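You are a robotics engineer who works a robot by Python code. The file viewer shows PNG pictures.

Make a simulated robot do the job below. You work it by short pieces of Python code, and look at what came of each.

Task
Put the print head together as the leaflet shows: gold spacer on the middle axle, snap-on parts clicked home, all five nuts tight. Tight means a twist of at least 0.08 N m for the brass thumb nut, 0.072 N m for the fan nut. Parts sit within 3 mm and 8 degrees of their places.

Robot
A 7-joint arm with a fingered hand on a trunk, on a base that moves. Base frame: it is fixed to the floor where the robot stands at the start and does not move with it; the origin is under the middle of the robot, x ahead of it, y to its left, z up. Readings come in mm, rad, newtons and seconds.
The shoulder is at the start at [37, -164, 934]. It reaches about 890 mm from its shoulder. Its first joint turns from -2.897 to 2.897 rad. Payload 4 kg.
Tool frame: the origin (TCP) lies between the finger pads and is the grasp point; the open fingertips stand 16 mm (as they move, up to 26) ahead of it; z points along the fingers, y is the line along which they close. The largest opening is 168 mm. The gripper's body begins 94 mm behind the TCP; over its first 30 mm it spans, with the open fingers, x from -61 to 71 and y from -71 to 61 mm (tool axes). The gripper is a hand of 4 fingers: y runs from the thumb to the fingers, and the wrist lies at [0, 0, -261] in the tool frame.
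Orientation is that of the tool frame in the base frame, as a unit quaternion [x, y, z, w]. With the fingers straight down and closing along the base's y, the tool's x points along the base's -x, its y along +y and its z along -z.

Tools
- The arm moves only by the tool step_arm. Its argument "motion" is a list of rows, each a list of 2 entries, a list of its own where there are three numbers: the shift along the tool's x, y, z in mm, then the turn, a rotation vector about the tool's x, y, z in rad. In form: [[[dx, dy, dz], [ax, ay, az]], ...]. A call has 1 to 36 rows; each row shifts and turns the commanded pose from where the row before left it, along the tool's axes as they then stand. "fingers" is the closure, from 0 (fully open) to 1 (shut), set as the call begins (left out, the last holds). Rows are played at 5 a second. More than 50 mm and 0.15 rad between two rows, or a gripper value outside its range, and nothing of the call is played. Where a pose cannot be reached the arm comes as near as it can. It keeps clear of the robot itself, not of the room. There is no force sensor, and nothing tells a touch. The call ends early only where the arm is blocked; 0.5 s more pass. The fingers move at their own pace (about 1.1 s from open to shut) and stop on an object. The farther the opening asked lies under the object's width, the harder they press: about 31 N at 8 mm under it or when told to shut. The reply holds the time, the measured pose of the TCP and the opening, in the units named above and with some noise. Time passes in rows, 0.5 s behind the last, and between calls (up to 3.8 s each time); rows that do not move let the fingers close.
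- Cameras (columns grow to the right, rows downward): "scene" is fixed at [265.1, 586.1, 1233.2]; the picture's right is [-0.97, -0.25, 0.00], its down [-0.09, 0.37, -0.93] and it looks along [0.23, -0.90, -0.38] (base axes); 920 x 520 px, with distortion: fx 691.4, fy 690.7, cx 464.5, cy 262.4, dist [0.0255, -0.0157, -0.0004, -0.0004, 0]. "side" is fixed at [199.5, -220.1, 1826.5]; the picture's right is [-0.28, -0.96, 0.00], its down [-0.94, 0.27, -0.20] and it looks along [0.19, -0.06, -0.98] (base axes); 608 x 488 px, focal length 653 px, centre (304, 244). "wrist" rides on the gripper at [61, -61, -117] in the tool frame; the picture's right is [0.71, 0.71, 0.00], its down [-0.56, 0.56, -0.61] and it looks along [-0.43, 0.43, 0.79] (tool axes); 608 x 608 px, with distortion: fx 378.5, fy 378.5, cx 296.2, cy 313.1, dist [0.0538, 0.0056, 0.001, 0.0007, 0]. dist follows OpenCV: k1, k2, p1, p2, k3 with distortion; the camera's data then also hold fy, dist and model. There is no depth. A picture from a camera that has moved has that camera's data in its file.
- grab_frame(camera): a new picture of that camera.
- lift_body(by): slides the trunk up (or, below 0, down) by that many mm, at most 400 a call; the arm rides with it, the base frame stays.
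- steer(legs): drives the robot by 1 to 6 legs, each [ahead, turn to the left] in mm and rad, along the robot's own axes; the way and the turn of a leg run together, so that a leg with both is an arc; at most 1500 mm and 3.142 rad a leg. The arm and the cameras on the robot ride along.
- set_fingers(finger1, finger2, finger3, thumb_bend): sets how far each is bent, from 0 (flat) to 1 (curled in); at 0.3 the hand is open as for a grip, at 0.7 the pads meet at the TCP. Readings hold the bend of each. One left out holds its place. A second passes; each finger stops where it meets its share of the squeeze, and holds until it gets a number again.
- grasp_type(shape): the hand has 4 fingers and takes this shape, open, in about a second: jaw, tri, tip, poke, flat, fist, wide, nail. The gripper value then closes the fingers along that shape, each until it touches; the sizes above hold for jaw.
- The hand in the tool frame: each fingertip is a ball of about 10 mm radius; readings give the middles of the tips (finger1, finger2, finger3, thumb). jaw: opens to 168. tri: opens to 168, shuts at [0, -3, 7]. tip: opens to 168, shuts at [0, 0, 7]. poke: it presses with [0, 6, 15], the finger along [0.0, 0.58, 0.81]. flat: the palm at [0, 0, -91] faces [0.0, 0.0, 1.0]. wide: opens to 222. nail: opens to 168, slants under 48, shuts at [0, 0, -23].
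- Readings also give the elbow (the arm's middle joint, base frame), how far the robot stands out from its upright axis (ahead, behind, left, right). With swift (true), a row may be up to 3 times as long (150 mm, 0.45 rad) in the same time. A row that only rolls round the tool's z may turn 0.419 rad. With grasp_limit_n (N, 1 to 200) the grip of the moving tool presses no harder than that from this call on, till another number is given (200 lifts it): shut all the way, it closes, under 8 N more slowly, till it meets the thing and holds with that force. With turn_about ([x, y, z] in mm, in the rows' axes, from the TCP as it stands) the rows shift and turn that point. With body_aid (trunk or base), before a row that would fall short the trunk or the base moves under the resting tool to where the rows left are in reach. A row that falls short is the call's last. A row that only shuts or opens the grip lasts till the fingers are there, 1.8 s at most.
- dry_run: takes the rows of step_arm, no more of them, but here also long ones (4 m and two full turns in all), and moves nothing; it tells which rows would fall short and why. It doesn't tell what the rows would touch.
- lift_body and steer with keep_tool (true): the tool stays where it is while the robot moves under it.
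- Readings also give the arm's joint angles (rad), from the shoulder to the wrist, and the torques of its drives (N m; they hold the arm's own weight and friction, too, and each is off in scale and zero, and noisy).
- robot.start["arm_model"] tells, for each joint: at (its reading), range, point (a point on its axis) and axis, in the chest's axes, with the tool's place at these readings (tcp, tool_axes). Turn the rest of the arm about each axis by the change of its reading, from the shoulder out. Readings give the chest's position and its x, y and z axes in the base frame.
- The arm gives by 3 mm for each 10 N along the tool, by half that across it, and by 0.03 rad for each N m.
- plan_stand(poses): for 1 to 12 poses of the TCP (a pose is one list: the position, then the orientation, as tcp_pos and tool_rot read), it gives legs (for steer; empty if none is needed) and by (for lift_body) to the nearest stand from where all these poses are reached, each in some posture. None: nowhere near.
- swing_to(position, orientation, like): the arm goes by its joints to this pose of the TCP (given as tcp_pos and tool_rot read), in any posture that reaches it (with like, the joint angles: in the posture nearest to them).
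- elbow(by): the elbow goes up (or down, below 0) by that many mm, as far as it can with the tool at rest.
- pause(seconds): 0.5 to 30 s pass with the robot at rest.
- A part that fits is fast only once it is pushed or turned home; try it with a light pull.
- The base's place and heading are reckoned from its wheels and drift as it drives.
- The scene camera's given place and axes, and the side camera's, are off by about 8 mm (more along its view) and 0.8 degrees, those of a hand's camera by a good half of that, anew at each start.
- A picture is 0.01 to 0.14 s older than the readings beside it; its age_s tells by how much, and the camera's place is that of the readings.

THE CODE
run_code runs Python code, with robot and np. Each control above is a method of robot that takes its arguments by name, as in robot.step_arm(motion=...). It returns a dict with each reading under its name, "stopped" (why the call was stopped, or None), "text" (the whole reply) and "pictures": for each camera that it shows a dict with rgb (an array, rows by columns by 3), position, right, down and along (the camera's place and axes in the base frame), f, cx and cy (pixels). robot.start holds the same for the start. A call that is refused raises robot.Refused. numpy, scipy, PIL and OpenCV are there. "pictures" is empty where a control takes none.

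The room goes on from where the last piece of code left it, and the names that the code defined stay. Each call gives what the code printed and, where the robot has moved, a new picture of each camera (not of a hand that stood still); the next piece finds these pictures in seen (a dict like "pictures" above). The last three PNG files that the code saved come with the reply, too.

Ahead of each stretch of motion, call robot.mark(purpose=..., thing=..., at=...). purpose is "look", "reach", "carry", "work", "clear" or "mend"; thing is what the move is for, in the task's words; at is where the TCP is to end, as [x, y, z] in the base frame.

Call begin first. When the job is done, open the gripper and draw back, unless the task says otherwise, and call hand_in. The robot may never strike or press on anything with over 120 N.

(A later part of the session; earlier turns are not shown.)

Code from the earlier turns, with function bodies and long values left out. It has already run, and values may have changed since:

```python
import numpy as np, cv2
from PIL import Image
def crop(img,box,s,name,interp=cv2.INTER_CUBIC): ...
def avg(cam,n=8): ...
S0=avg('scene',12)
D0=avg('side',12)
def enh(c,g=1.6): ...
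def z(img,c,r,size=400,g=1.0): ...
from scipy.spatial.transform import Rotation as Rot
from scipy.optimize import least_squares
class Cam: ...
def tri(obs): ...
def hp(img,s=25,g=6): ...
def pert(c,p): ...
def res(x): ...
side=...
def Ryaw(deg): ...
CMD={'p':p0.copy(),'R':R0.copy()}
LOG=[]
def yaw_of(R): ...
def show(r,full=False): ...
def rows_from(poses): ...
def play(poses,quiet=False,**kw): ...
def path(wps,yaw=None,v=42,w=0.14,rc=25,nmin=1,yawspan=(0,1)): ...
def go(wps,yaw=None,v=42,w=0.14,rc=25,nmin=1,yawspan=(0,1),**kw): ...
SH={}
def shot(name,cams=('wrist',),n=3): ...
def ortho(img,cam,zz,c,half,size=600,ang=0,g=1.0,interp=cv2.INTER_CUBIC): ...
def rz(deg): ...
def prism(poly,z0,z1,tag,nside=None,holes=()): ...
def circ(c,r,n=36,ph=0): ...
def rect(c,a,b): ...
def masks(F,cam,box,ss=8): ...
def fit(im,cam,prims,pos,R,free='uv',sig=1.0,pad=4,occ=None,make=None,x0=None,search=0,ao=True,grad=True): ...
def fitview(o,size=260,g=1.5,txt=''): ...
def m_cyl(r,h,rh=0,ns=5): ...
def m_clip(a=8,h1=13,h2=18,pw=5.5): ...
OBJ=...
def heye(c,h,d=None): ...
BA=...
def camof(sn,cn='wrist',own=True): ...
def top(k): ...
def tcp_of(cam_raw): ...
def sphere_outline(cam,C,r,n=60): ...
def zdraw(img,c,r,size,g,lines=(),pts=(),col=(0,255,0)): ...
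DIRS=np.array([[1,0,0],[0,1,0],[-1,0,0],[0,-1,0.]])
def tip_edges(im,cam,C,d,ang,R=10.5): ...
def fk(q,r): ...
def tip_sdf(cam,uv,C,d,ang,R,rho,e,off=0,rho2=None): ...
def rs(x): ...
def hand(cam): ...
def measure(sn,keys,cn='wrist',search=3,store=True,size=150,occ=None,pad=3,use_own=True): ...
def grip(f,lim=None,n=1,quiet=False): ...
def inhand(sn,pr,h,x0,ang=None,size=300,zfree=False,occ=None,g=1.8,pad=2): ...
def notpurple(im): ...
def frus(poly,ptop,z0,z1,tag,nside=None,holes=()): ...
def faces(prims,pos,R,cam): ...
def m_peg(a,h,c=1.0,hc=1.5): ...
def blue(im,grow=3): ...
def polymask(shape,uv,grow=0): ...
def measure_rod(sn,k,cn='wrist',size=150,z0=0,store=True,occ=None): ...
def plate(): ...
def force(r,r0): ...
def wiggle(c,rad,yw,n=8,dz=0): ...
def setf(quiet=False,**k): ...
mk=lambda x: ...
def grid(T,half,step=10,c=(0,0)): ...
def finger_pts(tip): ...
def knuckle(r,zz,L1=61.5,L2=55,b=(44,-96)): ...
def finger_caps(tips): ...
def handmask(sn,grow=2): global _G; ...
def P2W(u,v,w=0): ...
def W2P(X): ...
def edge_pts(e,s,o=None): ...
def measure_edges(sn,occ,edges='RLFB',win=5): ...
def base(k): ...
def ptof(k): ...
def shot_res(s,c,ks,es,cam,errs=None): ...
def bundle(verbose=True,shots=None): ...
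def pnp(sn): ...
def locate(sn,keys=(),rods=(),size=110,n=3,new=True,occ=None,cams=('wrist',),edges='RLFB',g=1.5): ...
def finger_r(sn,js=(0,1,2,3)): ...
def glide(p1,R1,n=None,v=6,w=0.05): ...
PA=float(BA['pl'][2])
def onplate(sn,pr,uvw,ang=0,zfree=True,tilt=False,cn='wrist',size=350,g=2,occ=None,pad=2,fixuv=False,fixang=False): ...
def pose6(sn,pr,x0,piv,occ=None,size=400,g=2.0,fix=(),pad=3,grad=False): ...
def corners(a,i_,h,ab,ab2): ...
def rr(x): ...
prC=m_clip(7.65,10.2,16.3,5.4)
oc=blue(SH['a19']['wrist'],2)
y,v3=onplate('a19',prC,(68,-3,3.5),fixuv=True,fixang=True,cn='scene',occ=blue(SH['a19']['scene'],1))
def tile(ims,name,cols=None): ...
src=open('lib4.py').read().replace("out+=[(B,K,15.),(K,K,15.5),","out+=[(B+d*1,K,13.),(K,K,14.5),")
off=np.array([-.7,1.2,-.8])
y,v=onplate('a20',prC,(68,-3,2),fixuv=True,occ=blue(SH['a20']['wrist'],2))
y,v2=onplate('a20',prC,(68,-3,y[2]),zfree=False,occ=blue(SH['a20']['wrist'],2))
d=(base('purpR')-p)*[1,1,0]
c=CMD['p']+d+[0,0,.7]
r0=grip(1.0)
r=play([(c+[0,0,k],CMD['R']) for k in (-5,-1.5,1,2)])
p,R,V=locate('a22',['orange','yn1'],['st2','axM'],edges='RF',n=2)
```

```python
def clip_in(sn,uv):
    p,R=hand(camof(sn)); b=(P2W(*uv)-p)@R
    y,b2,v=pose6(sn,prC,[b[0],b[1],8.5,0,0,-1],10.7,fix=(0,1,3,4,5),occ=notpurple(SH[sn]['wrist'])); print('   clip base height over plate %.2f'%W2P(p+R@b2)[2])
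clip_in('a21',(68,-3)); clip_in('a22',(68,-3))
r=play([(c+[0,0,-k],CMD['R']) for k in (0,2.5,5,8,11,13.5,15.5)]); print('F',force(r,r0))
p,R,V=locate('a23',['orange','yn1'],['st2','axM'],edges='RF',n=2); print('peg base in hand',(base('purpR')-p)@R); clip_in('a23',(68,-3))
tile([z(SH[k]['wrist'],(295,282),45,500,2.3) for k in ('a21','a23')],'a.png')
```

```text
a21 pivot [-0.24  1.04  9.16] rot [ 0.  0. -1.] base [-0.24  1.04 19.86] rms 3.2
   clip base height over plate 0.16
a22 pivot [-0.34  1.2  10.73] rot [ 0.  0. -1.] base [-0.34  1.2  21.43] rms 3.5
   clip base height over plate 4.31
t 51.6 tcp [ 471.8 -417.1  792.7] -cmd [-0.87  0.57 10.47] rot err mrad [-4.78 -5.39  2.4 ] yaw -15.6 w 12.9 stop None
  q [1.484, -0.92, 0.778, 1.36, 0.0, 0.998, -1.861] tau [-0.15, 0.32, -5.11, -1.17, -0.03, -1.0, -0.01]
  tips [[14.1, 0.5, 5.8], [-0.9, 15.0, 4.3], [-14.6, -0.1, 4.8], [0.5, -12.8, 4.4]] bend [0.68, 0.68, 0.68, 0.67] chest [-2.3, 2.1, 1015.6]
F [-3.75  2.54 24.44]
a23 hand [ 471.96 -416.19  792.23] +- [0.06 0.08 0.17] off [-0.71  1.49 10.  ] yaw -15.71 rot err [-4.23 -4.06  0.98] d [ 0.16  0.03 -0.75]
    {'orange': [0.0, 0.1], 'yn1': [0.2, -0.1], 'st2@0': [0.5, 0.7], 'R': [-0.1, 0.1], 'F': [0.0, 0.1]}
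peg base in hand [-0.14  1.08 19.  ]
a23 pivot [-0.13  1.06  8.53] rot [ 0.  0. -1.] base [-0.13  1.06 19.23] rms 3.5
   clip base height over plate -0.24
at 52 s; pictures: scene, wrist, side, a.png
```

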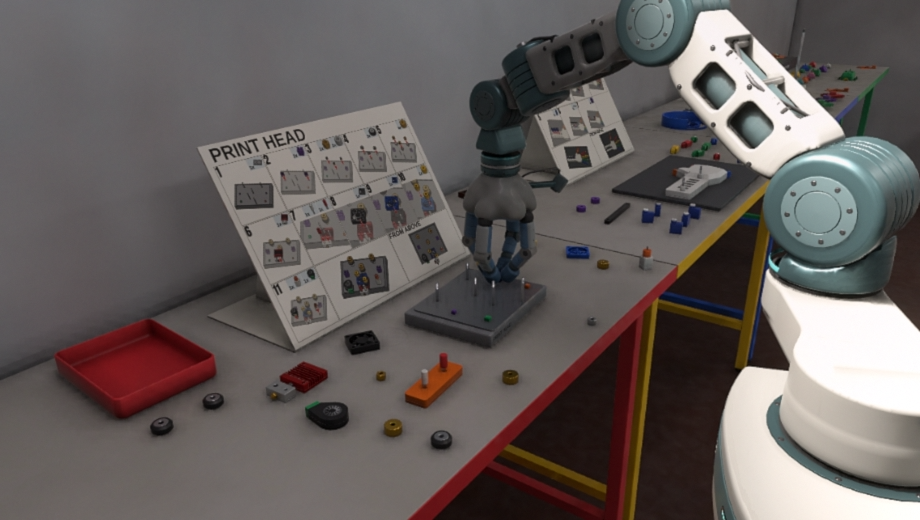

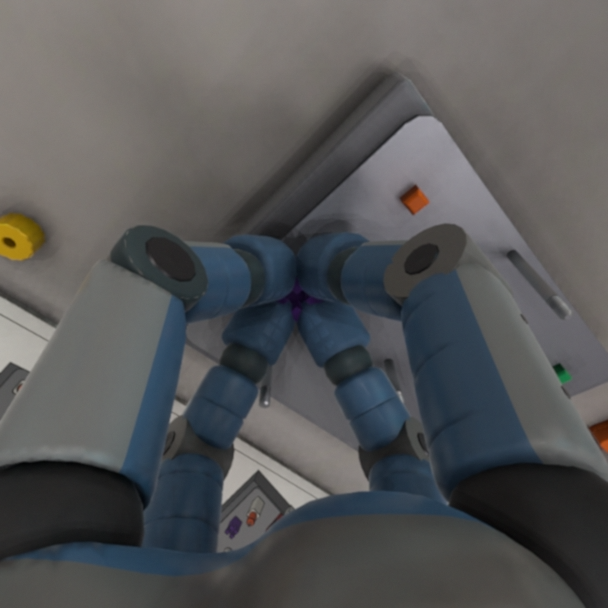

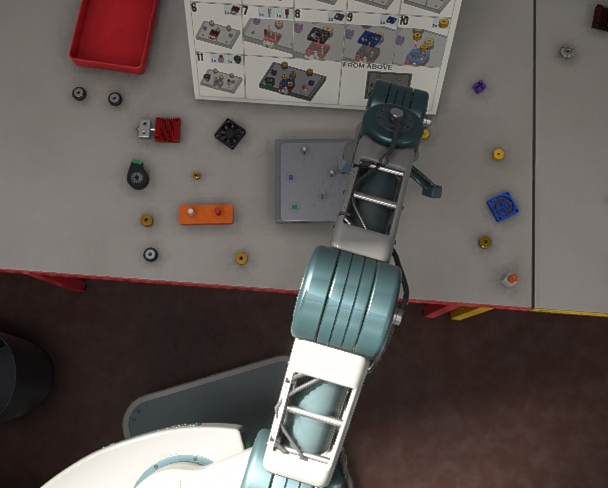

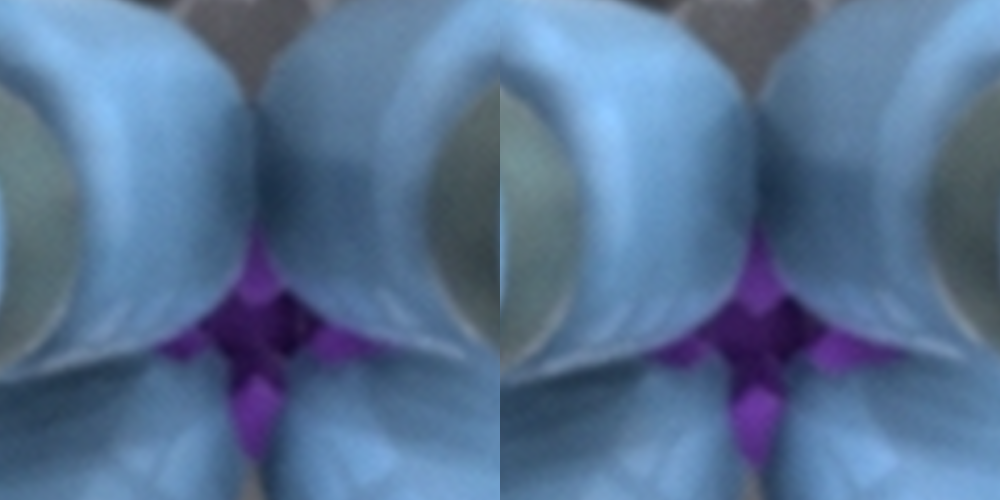

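```python
r=play([(c+[0,0,k],CMD['R']) for k in (-11,-7,-4.5,-3.5)]); print('F',force(r,r0))
p,R,V=locate('a24',['orange','yn1'],['st2','axM'],edges='RF',n=2); clip_in('a24',(68,-3))
for i,k in enumerate((-2.3,-1.1)):
    if force(r,r0)[2]<-2.2: break
    r=play([(c+[0,0,k],CMD['R'])]); print('F',force(r,r0))
    p,R,V=locate('a2%d'%(5+i),['orange','yn1'],['st2','axM'],edges='RF',n=2); clip_in('a2%d'%(5+i),(68,-3))
```

```text
t 52.6 tcp [ 471.8 -415.9  795.4] -cmd [-0.87  1.77  1.17] rot err mrad [2.25 1.71 2.4 ] yaw -15.6 w 12.7 stop None
  q [1.48, -0.915, 0.771, 1.361, -0.002, 1.011, -1.861] tau [1.15, -0.11, -14.9, -5.37, 0.26, -0.33, 0.02]
  tips [[14.1, 0.5, 5.8], [-0.9, 15.0, 4.3], [-14.4, 0.1, 5.7], [0.5, -13.4, 6.0]] bend [0.68, 0.68, 0.68, 0.67] chest [-0.4, 0.5, 1015.2]
F [0.03 0.72 1.92]
a24 hand [ 471.88 -416.1   793.47] +- [0.07 0.15 0.36] off [-0.79  1.57 -0.76] yaw -15.63 rot err [1.33 0.37 2.41] d [ 0.46  0.36 -0.01]
    {'orange': [0.1, 0.1], 'st2@0': [0.1, 0.2], 'axM@0': [0.1, -0.2], 'R': [-0.1, 0.1], 'F': [0.0, 0.1]}
a24 pivot [-0.34  0.92  9.14] rot [ 0.  0. -1.] base [-0.34  0.92 19.84] rms 3.2
   clip base height over plate 0.40
t 53.0 tcp [ 471.8 -416.   795.5] -cmd [-0.87  1.67  0.07] rot err mrad [2.25 1.71 2.4 ] yaw -15.6 w 12.7 stop None
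  q [1.478, -0.915, 0.773, 1.36, -0.002, 1.012, -1.862] tau [1.01, 1.27, -15.79, -6.39, 0.36, -0.37, -0.05]
  tips [[14.1, 0.5, 5.8], [-0.9, 15.0, 4.3], [-14.4, 0.1, 5.7], [0.5, -13.4, 6.0]] bend [0.68, 0.68, 0.68, 0.67] chest [-0.2, 0.5, 1015.3]
F [-0.71  2.61  0.7 ]
a25 hand [ 471.88 -416.13  793.54] +- [0.07 0.15 0.36] off [-0.8   1.54 -1.89] yaw -15.62 rot err [1.75 1.15 2.46] d [ 0.45  0.48 -0.1 ]
    {'orange': [0.1, 0.0], 'st2@0': [0.2, 0.3], 'axM@0': [0.2, -0.2], 'R': [-0.1, 0.1], 'F': [0.0, 0.1]}
a25 pivot [-0.36  0.95  9.28] rot [ 0.  0. -1.] base [-0.36  0.95 19.98] rms 3.3
   clip base height over plate 0.34
t 53.3 tcp [ 471.8 -416.   795.6] -cmd [-0.87  1.67 -1.03] rot err mrad [2.26 1.71 4.38] yaw -15.5 w 12.7 stop None
  q [1.478, -0.913, 0.773, 1.36, -0.002, 1.014, -1.862] tau [1.12, 1.57, -17.05, -6.92, 0.43, -0.35, -0.02]
  tips [[14.1, 0.5, 5.8], [-0.9, 15.0, 4.3], [-14.4, 0.1, 5.7], [0.5, -13.4, 6.0]] bend [0.68, 0.68, 0.68, 0.67] chest [-0.2, 0.4, 1015.3]
F [-0.36  2.8  -1.97]
a26 hand [ 471.87 -416.17  793.65] +- [0.07 0.15 0.36] off [-0.8   1.5  -2.98] yaw -15.62 rot err [2.52 1.96 2.62] d [ 0.45  0.43 -0.06]
    {'orange': [0.1, 0.0], 'st2@0': [0.3, 0.5], 'axM@0': [0.1, -0.2], 'R': [-0.0, 0.1], 'F': [0.0, 0.1]}
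a26 pivot [-0.37  0.98  9.19] rot [ 0.  0. -1.] base [-0.37  0.98 19.89] rms 3.7
   clip base height over plate 0.53
at 53 s; pictures: scene, wrist, side
```

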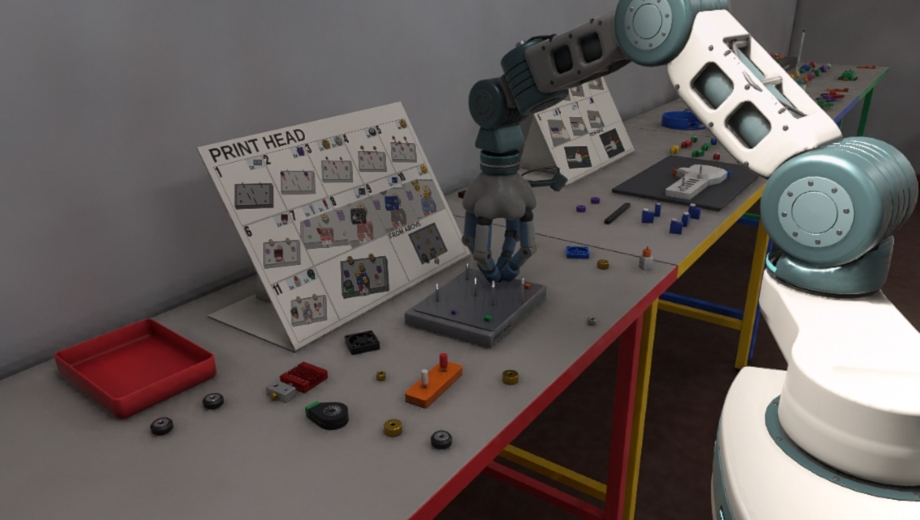

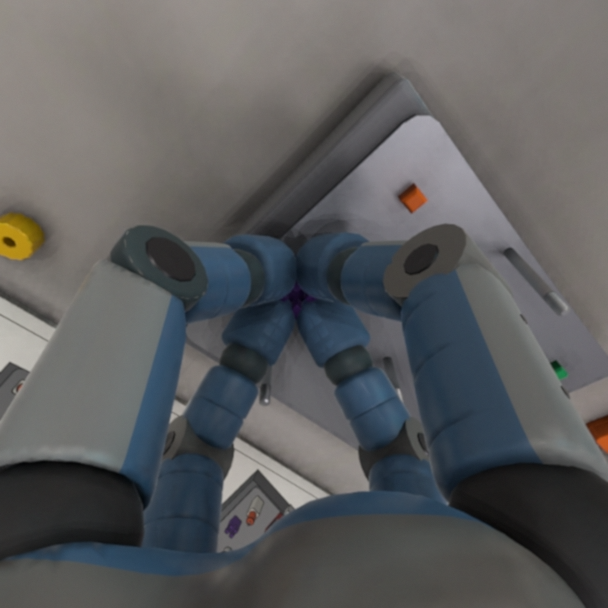

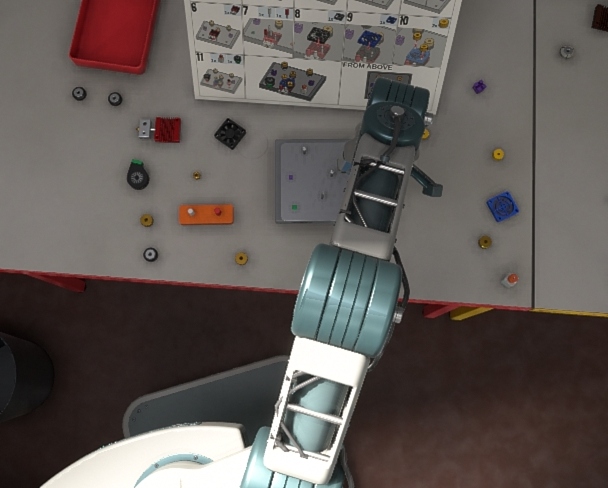

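```python
r=play([(c+[0,0,0.1],CMD['R'])]); print('F',force(r,r0))
p,R,V=locate('a27',['orange','yn1'],['st2','axM'],edges='RF',n=2); clip_in('a27',(68,-3))
```

```text
t 53.6 tcp [ 471.8 -416.   795.7] -cmd [-0.87  1.67 -2.13] rot err mrad [2.26 1.71 4.38] yaw -15.5 w 12.7 stop None
  q [1.478, -0.911, 0.771, 1.36, -0.002, 1.014, -1.862] tau [1.16, 1.46, -18.17, -7.14, 0.51, -0.35, -0.01]
  tips [[14.1, 0.5, 5.8], [-0.9, 15.0, 4.3], [-14.4, 0.1, 5.7], [0.5, -13.4, 6.0]] bend [0.68, 0.68, 0.68, 0.67] chest [-0.1, 0.3, 1015.3]
F [ 0.16  2.34 -4.47]
a27 hand [ 471.86 -416.28  793.95] +- [0.06 0.08 0.17] off [-0.81  1.39 -3.88] yaw -15.62 rot err [4.99 2.78 2.47] d [-0.98  0.64 -1.21]
    {'orange': [0.0, -0.0], 'yn1': [0.1, -0.0], 'st2@0': [0.1, 0.1], 'axM@0': [0.1, -0.6], 'R': [-0.0, 0.1], 'F': [0.1, 0.1]}
a27 pivot [-0.38  1.04 10.13] rot [ 0.  0. -1.] base [-0.38  1.04 20.83] rms 3.5
   clip base height over plate -0.11
at 54 s; pictures: scene, wrist, side
```

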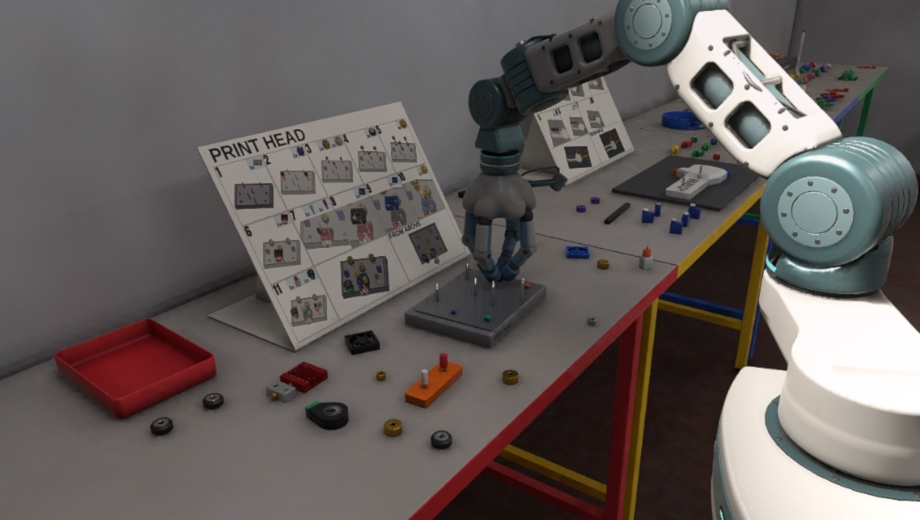

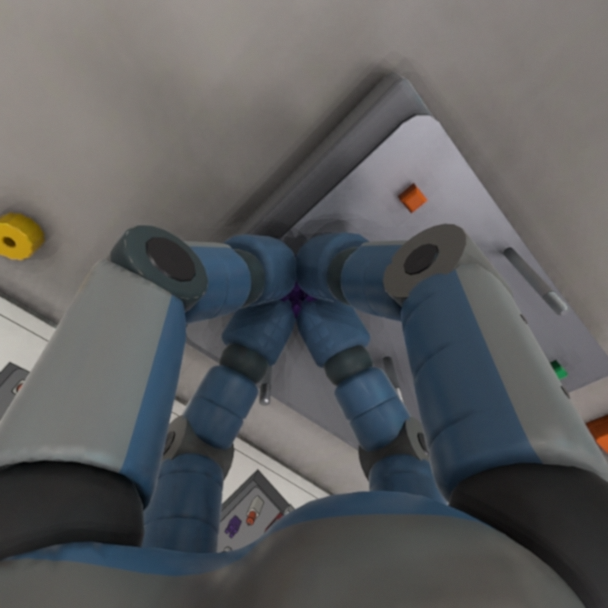

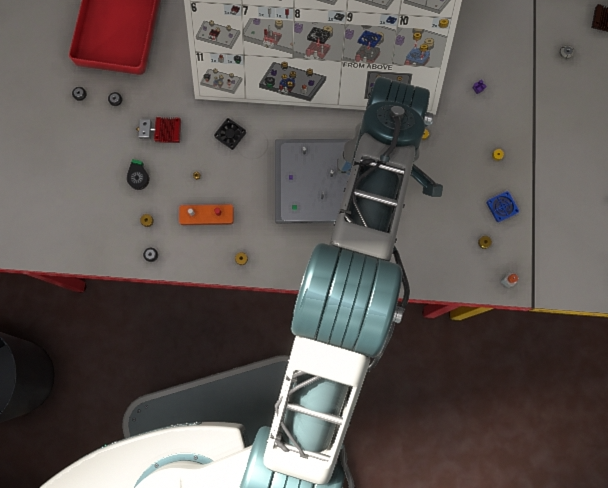

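```python
KEY=['start','a1','a3','a4','a6','a7','a11','a15','a22']
bundle(shots=KEY); PA=float(BA['pl'][2])
cs,cd=camof('start','scene'),camof('start','side')
def lf(x):
    BL=np.array([x[0],x[1],BA['zt']]); e=np.array([np.sin(x[2]),-np.cos(x[2]),0]); bk=np.array([np.cos(x[2]),np.sin(x[2]),0]); up=bk*np.sin(x[3])+[0,0,np.cos(x[3])]
    return np.array([BL,BL+e*x[4],BL+e*x[4]+up*x[5],BL+up*x[5]])
so=least_squares(lambda x:np.r_[(cs.proj(lf(x))-[(294.5,350),(469.7,254),(401,101.5),(197,146.5)]).ravel(),(cd.proj(lf(x)[:2])-[(195.3,99.3),(435.8,113.8)]).ravel()],[707,-161,-.35,.55,425,310])
LEAF=lf(so.x); print(so.x,np.degrees(so.x[2:4]),so.fun,LEAF)
def hand_spheres(r):
    S=[]
    for A,B,rad in finger_caps([d*r+[0,0,7] for d in DIRS]):
        for t in np.linspace(0,1,max(1,int(np.linalg.norm(B-A)/5))): S.append([*(A+(B-A)*t),rad])
    for d in DIRS: S+=[[*(d*36+[0,0,-112]),27]]
    S+=[[0,0,-130,45],[0,0,-170,42],[0,0,-215,50],[0,0,-261,75],[66,-66,-124,26],[45,-45,-140,18]]
    return np.array(S)
def leaf_clear(p,R,r):
    S=hand_spheres(r); X=S[:,:3]@R.T+p; e=LEAF[1]-LEAF[0]; u=LEAF[3]-LEAF[0]; le,lu=np.linalg.norm(e),np.linalg.norm(u); e=e/le; u=u/lu
    q=X-LEAF[0]; N=LEAF[0]+np.clip(q@e,0,le)[:,None]*e+np.clip(q@u,0,lu)[:,None]*u; d=np.linalg.norm(X-N,axis=1)-S[:,3]; i=d.argmin(); return round(d[i],1),S[i].round().tolist()
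y=fit(D0,cd,prC,base('clipB'),rz(-55),make=lambda x:(prC,[x[0],x[1],BA['zt']],rz(x[2])),x0=([*base('clipB')[:2],-55],[.3,.3,2]),sig=.6,ao=False); print(y['x'],base('clipB'))
for ya in (-145,-55,35):
    print(ya,[leaf_clear(base('clipB')+[0,0,h],Ryaw(ya),25) for h in (19,50,100,150)])
for k in ('axL','axR'): print(k,min(leaf_clear(base(k)+[0,0,40],Ryaw(a),28) for a in range(0,360,10)))
```

```text
cost 48.5 n 85 he [-10.3    3.75   0.88   0.56  -1.42   1.09] +- [1.05 1.14 1.21 0.85 0.88 0.3 ]
zt 748.46 zp 772.98 pl [ 494.   -350.6   -15.73] {'ppeg': 6.7, 'opeg': 7.0, 'ynut': 10.4, 'bnut': 9.9, 'wheel': 10.0, 'clip': 16.6, 'gsp': 8.4, 'gold': 8.6, 'axle': 30.0, 'stud': 42.0, 'R': 84.8, 'L': -85.0, 'F': -77.0, 'B': 58.5}
worst [(('a4', 'wrist', 'yn1'), [-1.3, -0.5]), (('a1', 'wrist', 'st2@0'), [1.1, 0.1]), (('start', 'wrist', 'F'), [0.9, 0.2])]
[ 703.29 -167.19   -0.36    0.51  421.74  303.76] [-20.48  29.34] [ 0.37  1.98 -0.15  1.3  -0.18 -0.46  0.15  0.33  0.71 -1.23  0.51  0.04] [[ 703.29 -167.19  748.46]
 [ 555.71 -562.27  748.46]
 [ 695.16 -614.36 1013.24]
 [ 842.74 -219.28 1013.24]]
[ 579.92 -646.76  -74.48] [ 579.47 -646.24  748.46]
-145 [(np.float64(13.7), [36.0, 0.0, -112.0, 27.0]), (np.float64(16.9), [36.0, 0.0, -112.0, 27.0]), (np.float64(8.5), [59.0, 0.0, -36.0, 14.0]), (np.float64(13.3), [59.0, 0.0, -36.0, 14.0])]
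-55 [(np.float64(13.7), [0.0, 36.0, -112.0, 27.0]), (np.float64(16.9), [0.0, 36.0, -112.0, 27.0]), (np.float64(8.5), [0.0, 59.0, -36.0, 14.0]), (np.float64(13.3), [0.0, 59.0, -36.0, 14.0])]
35 [(np.float64(13.7), [-36.0, 0.0, -112.0, 27.0]), (np.float64(16.9), [-36.0, 0.0, -112.0, 27.0]), (np.float64(8.5), [-59.0, 0.0, -36.0, 14.0]), (np.float64(13.3), [-59.0, 0.0, -36.0, 14.0])]
axL (np.float64(65.4), [-61.0, 0.0, -37.0, 14.0])
axR (np.float64(58.9), [-61.0, 0.0, -37.0, 14.0])
at 54 s; pictures: none, as the robot has not moved
```

```python
def toT(k,cam,uv,h): return cam.onz(np.array(uv,float),BA['zt']+h)[:2]
for k,h in (('hot',12),('fan',10),('guard',8),('blower',15),('white',35),('red',35)): BA['xy'][k]=toT(k,cd,side[k][0],h)
BA['xy']['probe']=toT('probe',cd,(513,278.5),35); BA['xy']['holder']=toT('holder',cd,(206.5,214.3),12)
OBST={'clipB':(11,17),'gsp':(7,9),'gold':(7,9),'wh1':(12,10),'wh2':(12,10),'wh3':(12,10),'bn1':(10,10),'bn2':(10,10),'bn3':(10,10),'yn1':(9,11),'yn2':(9,11),'hot':(38,13),'fan':(28,10),'guard':(28,9),'blower':(28,16),'white':(4,40),'red':(5,40),'probe':(13,45),
 'axL':(3,31),'axR':(3,31),'axM':(3,31),'st1':(2.5,44),'st2':(2.5,44),'purpL':(4.2,7),'purpR':(11,17),'green':(5,7),'orange':(5,7)}
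def clear(p,R,r,skip=()):
    S=hand_spheres(r); X=S[:,:3]@R.T+p; out=[(leaf_clear(p,R,r)[0],'leaflet')]
    for k,(rad,h) in OBST.items():
        if k in skip: continue
        b=base(k); dr=np.maximum(np.linalg.norm(X[:,:2]-b[:2],axis=1)-rad,0); dz=np.maximum(X[:,2]-b[2]-h,0); out.append((round(float((np.hypot(dr,dz)-S[:,3]).min()),1),k))
    q=W2P(X); dr=np.hypot(np.maximum(np.abs(q[:,0])-95,0),np.maximum(np.abs(q[:,1]+8)-70,0)); out.append((round(float((np.hypot(dr,np.maximum(q[:,2],0))-S[:,3]).min()),1),'plate'))
    return sorted((float(a),b) for a,b in out)[:3]
OFF=np.array([-.7,1.3,-1.5])
def check(wps,yaw=None,r=25,skip=(),**k):
    poses,_=path(wps,yaw,v=8,w=.1,**k); res={}
    for p_,R_ in poses:
        for d,n in clear(p_+OFF,R_,r,skip): res[n]=min(res.get(n,1e9),d)
    return sorted((d,n) for n,d in res.items())[:4]
wp=[CMD['p']+[0,0,45],[490,-590,860],[535,-672,860]]
print(check(wp,-58,52,yawspan=(.2,1)),check(wp[:1],None,28))
robot.mark(purpose='clear',thing='first purple clip',at=[472,-416,840])
r=grip(0.76)
robot.mark(purpose='reach',thing='second purple clip',at=[580,-646,767])
r=go(wp,-58,yawspan=(.2,1),fingers=0.6,rc=40)
s=shot('b1',n=4); crop(enh(s['wrist']['f32'],1.4),(0,0,608,608),2,'a.png',cv2.INTER_LANCZOS4)
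```

```text
[(-5.3, 'axM'), (1.3, 'orange'), (8.3, 'plate'), (11.8, 'axR')] [(6.6, 'purpR'), (7.4, 'plate'), (9.5, 'axR'), (17.9, 'axM')]
t 54.8 tcp [ 472.5 -418.5  797.7] -cmd [-0.17 -0.83 -0.13] rot err mrad [ 1.98 -0.27  2.4 ] yaw -15.6 w 40.3 stop None
  q [1.478, -0.913, 0.766, 1.36, -0.002, 1.016, -1.861] tau [0.5, -0.09, -15.42, -5.66, 0.04, -0.08, 0.0]
  tips [[30.3, -0.3, 6.5], [0.2, 30.5, 6.4], [-29.9, 0.0, 6.4], [0.3, -29.9, 7.1]] bend [0.6, 0.6, 0.6, 0.61] chest [-0.2, 0.3, 1015.4]
t 56.9 tcp [ 488.9 -566.   856. ] -cmd [-46.1 106.   -4. ] rot err mrad [ -0.97  -1.76 335.26] yaw -38.8 w 67.0 stop None
  q [0.937, -0.026, 1.206, 0.335, 0.061, 1.597, -1.866] tau [1.31, 0.64, -18.67, -5.96, -0.06, -0.11, 0.04]
  tips [[43.4, 0.1, 7.2], [-0.6, 43.1, 7.3], [-42.3, 0.2, 6.1], [-0.1, -42.6, 7.3]] bend [0.54, 0.54, 0.54, 0.54] chest [1.8, 0.1, 1014.4]
at 57 s; pictures: scene, wrist, side, a.png
```

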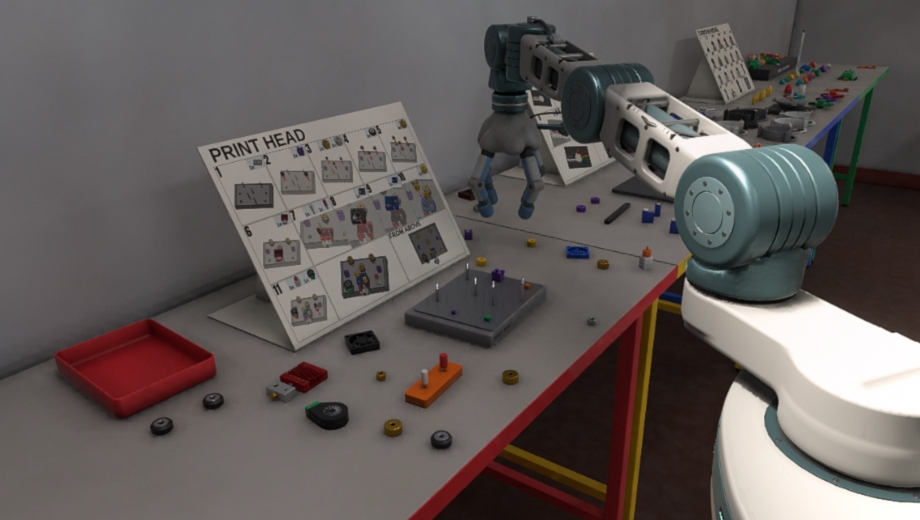

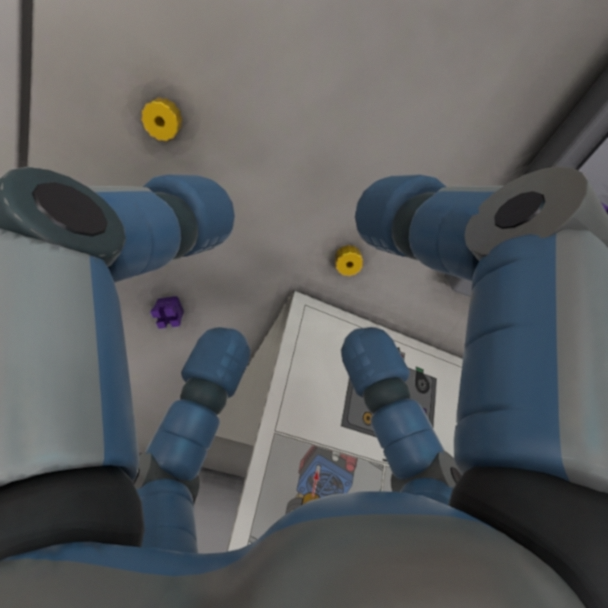

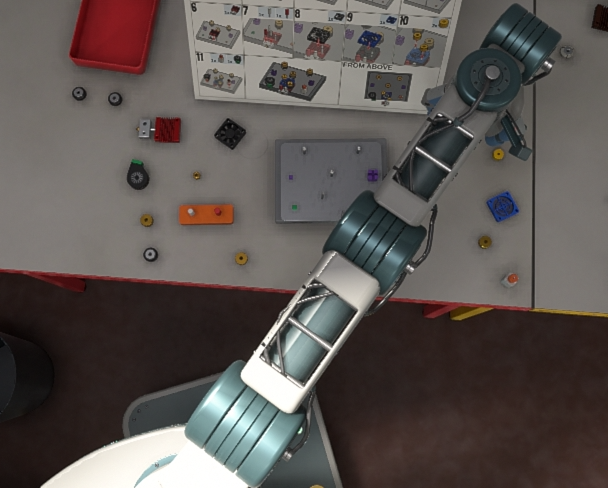

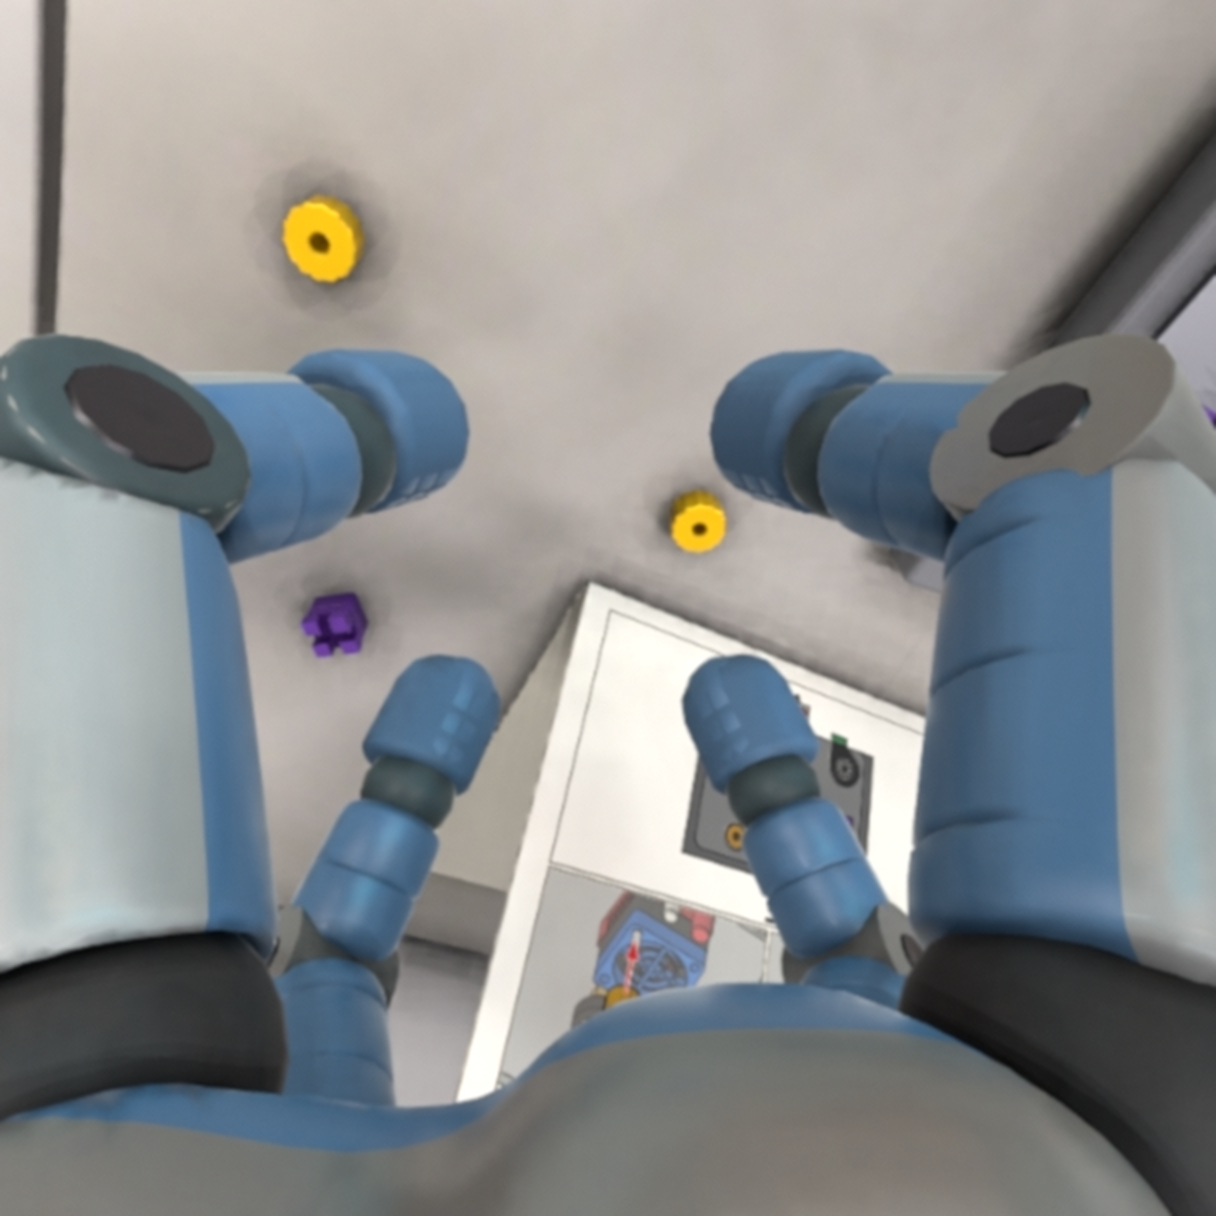

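```python
print(r['text'])
p,R,V=locate('b1',['yn1','yn2'],[],edges='R',new=False)
tile([z(SH['b1']['wrist'],(225,420),70,700,1.8),ortho(SH['b1']['wrist'],camof('b1'),BA['zt']+16.5,base('clipB'),20,700,0,1.8)],'a.png')
```

```text
time_s: 56.9
tcp_pos: [488.9, -566.0, 856.0]
tool_rot: [0.332, 0.943, 0.0, 0.001]
grip_width: 67.0
shape: jaw
bend: [0.54, 0.54, 0.54, 0.54]
fingertips: [[43.4, 0.1, 7.2], [-0.6, 43.1, 7.3], [-42.3, 0.2, 6.1], [-0.1, -42.6, 7.3]]
joint angles: [0.937, -0.026, 1.206, 0.335, 0.061, 1.597, -1.866]
joint torques: [1.31, 0.64, -18.67, -5.96, -0.06, -0.11, 0.04]
elbow: [317.4, -337.1, 1074.0]
out of reach, approached as far as the arm can: row 7 (row 7: the arm can't take that pose from this posture; short by 39.0 mm and 0.105 rad)
joints allow a turn about the tool's z of: [4.887, -1.222]
trunk travel left (down, up): [-498.0, 92.0]
robot x, y, heading: [-0.4, -2.3, 0.001]
stands out: [562.0, 255.0, 267.0, 640.0]
chest position: [1.8, 0.1, 1014.4]
chest axes: [[1.0, 0.0, -0.0005], [0.0, 1.0, 0.0], [0.0005, 0.0, 1.0]]
b1 hand [ 487.83 -565.54  856.09] +- [0.21 0.18 0.42] off [-47.17 106.46  -3.91] yaw -38.86 rot err [  1.56  -2.8  334.14] d [-0.37 -0.01 -0.17]
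    {'yn1': [0.0, -0.1], 'yn2': [-0.0, -0.0]}
at 57 s; pictures: a.png
```

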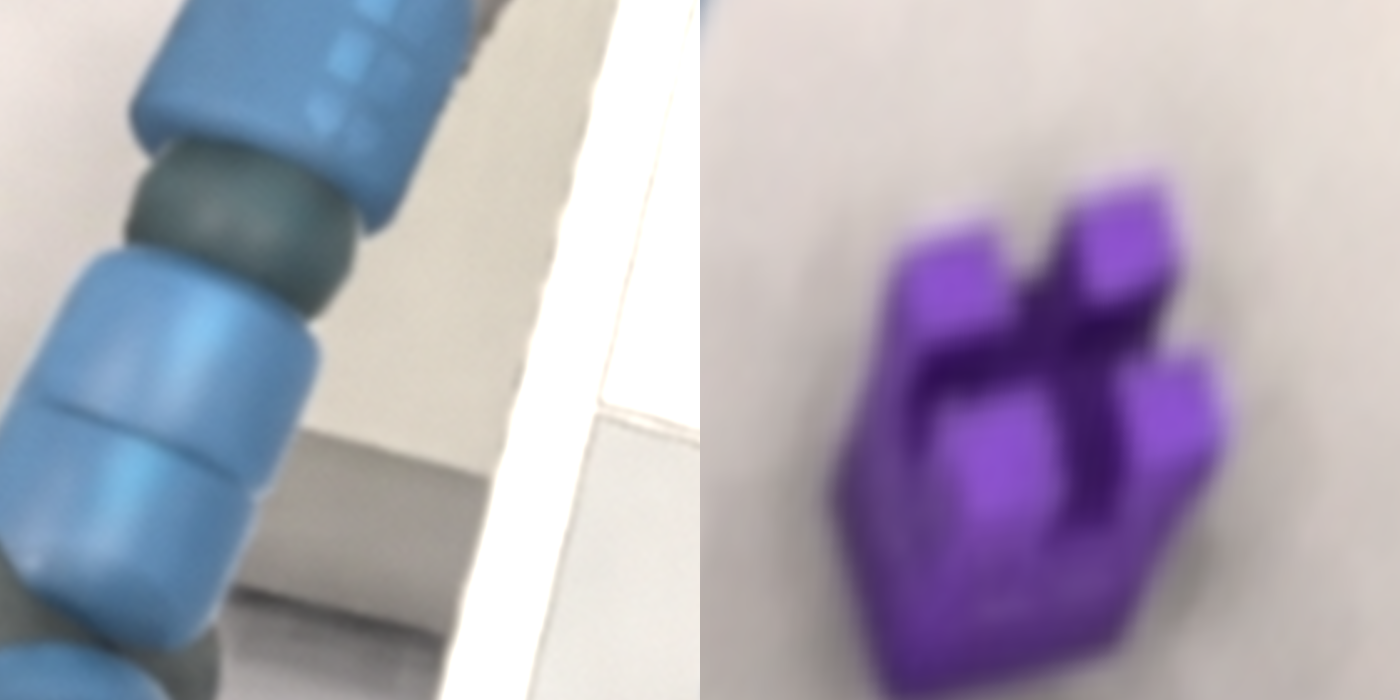

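```python
def pose7(p,yaw): return [float(v) for v in p]+[float(v) for v in Rot.from_matrix(Ryaw(yaw)).as_quat()]
OBJ['clipB'][1]=-74.5
ps=[pose7(base('clipB')+[0,0,19],-74.5),pose7(base('clipB')+[0,0,90],-74.5),pose7(base('wh1')+[0,0,17],0),pose7(base('wh1')+[0,0,80],0),pose7(base('yn2')+[0,0,80],-30),pose7(base('probe')+[0,0,30],-30),pose7(base('gsp')+[0,0,17],0),pose7(base('axL')+[0,0,60],0),pose7(base('wh3')+[0,0,17],0),pose7(base('bn1')+[0,0,17],0),pose7(base('st2')+[0,0,80],0)]
print(robot.plan_stand(poses=ps)['text']); print(robot.plan_stand(poses=ps[:2])['text'])
# base outline and table legs from the overhead picture
for nm,uv,zz in (('base corner R',(300,357),300),('base corner L',(126,402),300),('leg foot R',(428,314),0),('leg foot L',(82,286),0),('edge',(0,269),748),('edge',(450,301),748),('chest',(240,424),900)): print(nm,cd.onz(np.array(uv,float),zz))
print(cs.onz(np.array([[630,330.],[415,517],[677,265]]),748))
```

```text
legs: [[0.0, -0.588], [270.4, 0.0], [0.0, 0.85]]
by: -200.0
legs: [[0.0, -0.785], [212.1, 0.0], [0.0, 0.785]]
by: 0.0
base corner R [ 231.07 -214.    300.  ]
base corner L [245.74 194.51 300.  ]
leg foot R [ 250.44 -587.53    0.  ]
leg foot L [599.93 322.13   0.  ]
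edge [502.01 224.13 748.  ]
edge [ 239.07 -479.9   748.  ]
chest [ 154.34 -113.38  900.  ]
[[ 261.35 -342.05  748.  ]
 [ 446.89   87.51  748.  ]
 [ 189.89 -606.28  748.  ]]
at 57 s; pictures: scene, wrist, side
```

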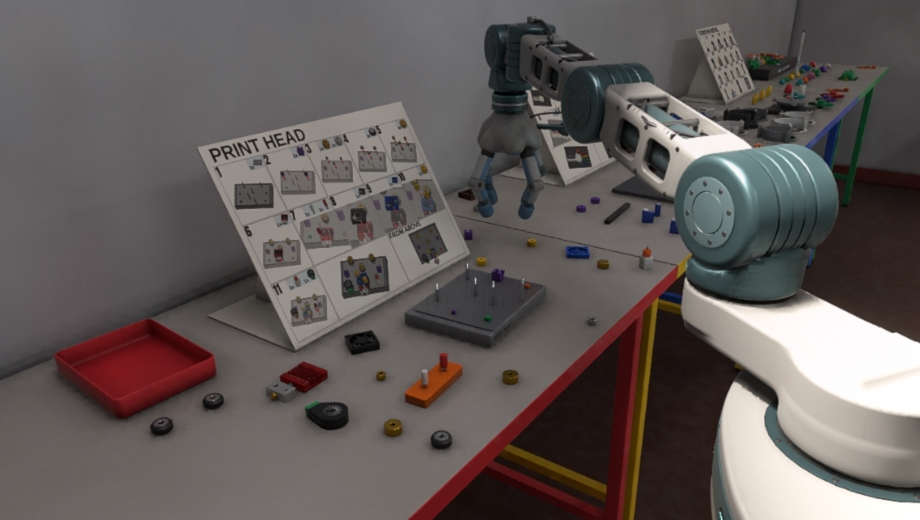

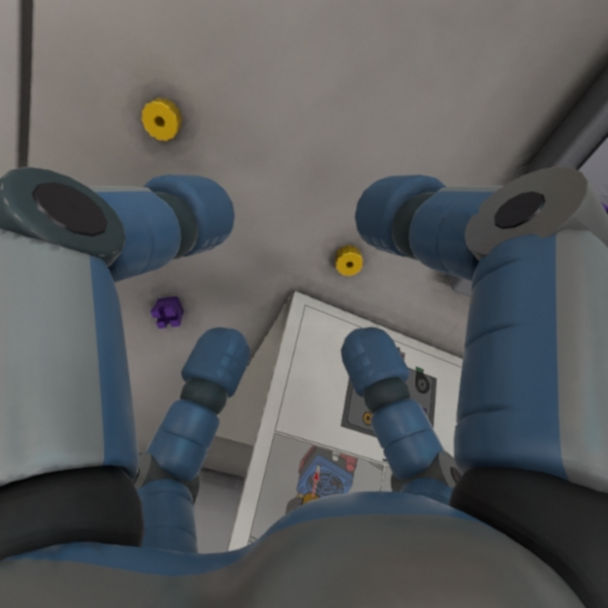

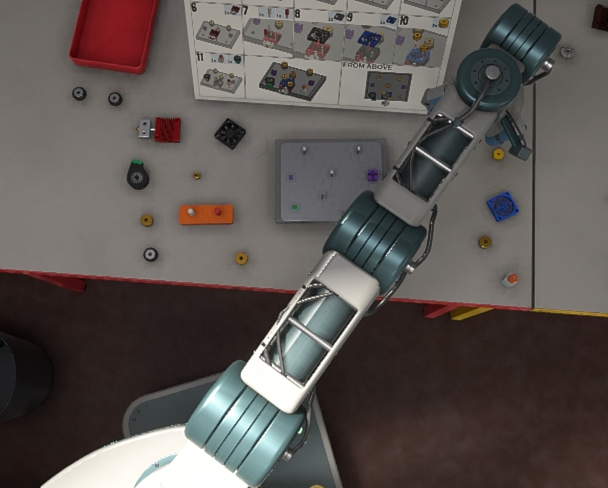

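```python
print('torso corner',tri([(cs,(748,368)),(cd,(240,424))]))
sd=SH['b1']['side']=avg('side',2)
def marks(T,half,c,items):
    T=np.ascontiguousarray(T); n=T.shape[0]; s=n/(2*half)
    for q,col in items: cv2.polylines(T,[np.round(np.c_[n/2-(np.array(q)[:,1]-c[1])*s,n/2-(np.array(q)[:,0]-c[0])*s]).astype(np.int32)],False,col,1)
    return T
it=[([(502,224),(239,-480)],(0,255,0))]+[(np.vstack([circ((60,0),r_),circ((60,0),r_)[:1]]),(255,0,0)) for r_ in (50,100,150,200)]
tile([marks(ortho(D0,cd,790,(150,0),350,700,0,1),350,(150,0),it),z(S0,(790,330),190,700,.9)],'a.png')
```

```text
torso corner (array([ 144.46, -105.77,  843.14]), array([-3.5 , -0.3 ,  0.75,  5.08]))
at 57 s; pictures: a.png
```

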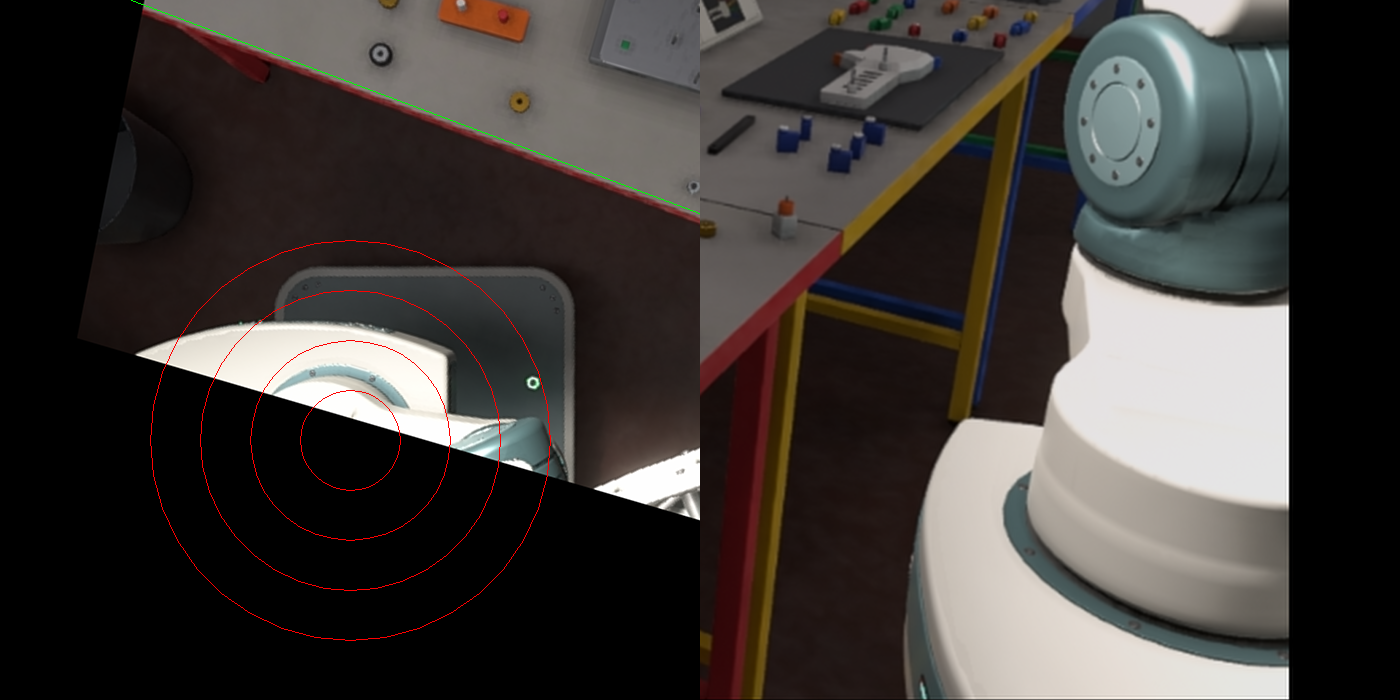

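```python
binp=np.vstack([cd.onz(np.array([[50,365.],[45,340],[40,395],[20,412]]),0),cd.onz(np.array([[15,365.],[5,340],[5,400]]),300)]); print(binp)
torso=np.array([(145,-105),(180,0),(180,110),(150,215),(130,267),(-100,267)]); basep=np.array([(280,-267),(280,267),(-255,267),(-255,-267)])
def sim(legs):
    x=np.array([-.4,-2.3]); th=0; out=[]
    for a,t in legs:
        for i in range(30): th+=t/60; x=x+a/30*np.array([np.cos(th),np.sin(th)]); th+=t/60; out.append((x,th))
    return out
legs=[[0,-1.36],[146,0.70]]; tr=sim(legs)
Dn=lambda X:-0.937*(X[...,0]-239)+0.35*(X[...,1]+480)
print('torso to edge',min(Dn(x+torso@rz(np.degrees(th))[:2,:2].T).min() for x,th in tr))
for nm,P_ in (('bin',binp[:,:2]),('legs',np.array([[250,-588],[600,322],[215,-650]]))):
    print(nm,min(np.linalg.norm(np.maximum(np.abs((P_-x)@rz(np.degrees(th))[:2,:2]-[12,0])-267,0),axis=1).min() for x,th in tr))
x,th=tr[-1]; J1=x+60*np.array([np.cos(th),np.sin(th)]); print(x,np.degrees(th),J1,{k:round(float(np.linalg.norm(base(k)[:2]-J1))) for k in OBST})
```

```text
[[410.76 455.01   0.  ]
 [481.56 453.98   0.  ]
 [339.45 498.27   0.  ]
 [310.56 559.97   0.  ]
 [398.55 421.03 300.  ]
 [461.18 431.89 300.  ]
 [327.82 458.74 300.  ]]
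torso to edge 70.54145405848259
bin 196.96757459390906
legs 143.54814347717144
[  75.68 -123.43] -37.81521447863406 [ 123.08 -160.22] {'clipB': 667, 'gsp': 270, 'gold': 443, 'wh1': 671, 'wh2': 631, 'wh3': 357, 'bn1': 281, 'bn2': 410, 'bn3': 449, 'yn1': 544, 'yn2': 581, 'hot': 535, 'fan': 498, 'guard': 515, 'blower': 480, 'white': 377, 'red': 362, 'probe': 437, 'axL': 450, 'axR': 467, 'axM': 417, 'st1': 376, 'st2': 352, 'purpL': 406, 'purpR': 433, 'green': 355, 'orange': 381}
at 57 s; pictures: none, as the robot has not moved
```

```python
robot.mark(purpose='reach',thing='second purple clip',at=[580,-646,767])
r=robot.steer(legs=legs,keep_tool=True); print(r['text'])
LOG.append({'cmd':(CMD['p'].copy(),CMD['R'].copy()),'r':{a:b for a,b in r.items() if a!='pictures'}})
```

```text
time_s: 74.5
tcp_pos: [488.6, -566.8, 855.6]
tool_rot: [0.328, 0.945, 0.0, 0.002]
grip_width: 67.0
shape: jaw
bend: [0.54, 0.54, 0.54, 0.54]
fingertips: [[43.4, 0.1, 7.2], [-0.6, 43.1, 7.3], [-42.3, 0.2, 6.1], [-0.1, -42.6, 7.3]]
joint angles: [1.0, -1.131, 0.614, 1.395, -0.003, 1.129, -1.454]
joint torques: [0.77, 0.26, -14.47, -5.93, 0.15, -0.08, -0.05]
elbow: [252.9, -423.8, 1204.5]
trunk travel left (down, up): [-497.0, 93.0]
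robot x, y, heading: [74.2, -128.3, -0.684]
stands out: [688.0, 259.0, 267.0, 267.0]
chest position: [73.5, -124.5, 1011.2]
chest axes: [[0.7737, -0.6335, -0.0001], [0.6335, 0.7737, 0.0], [0.0001, 0.0, 1.0]]
at 75 s; pictures: scene, wrist, side
```

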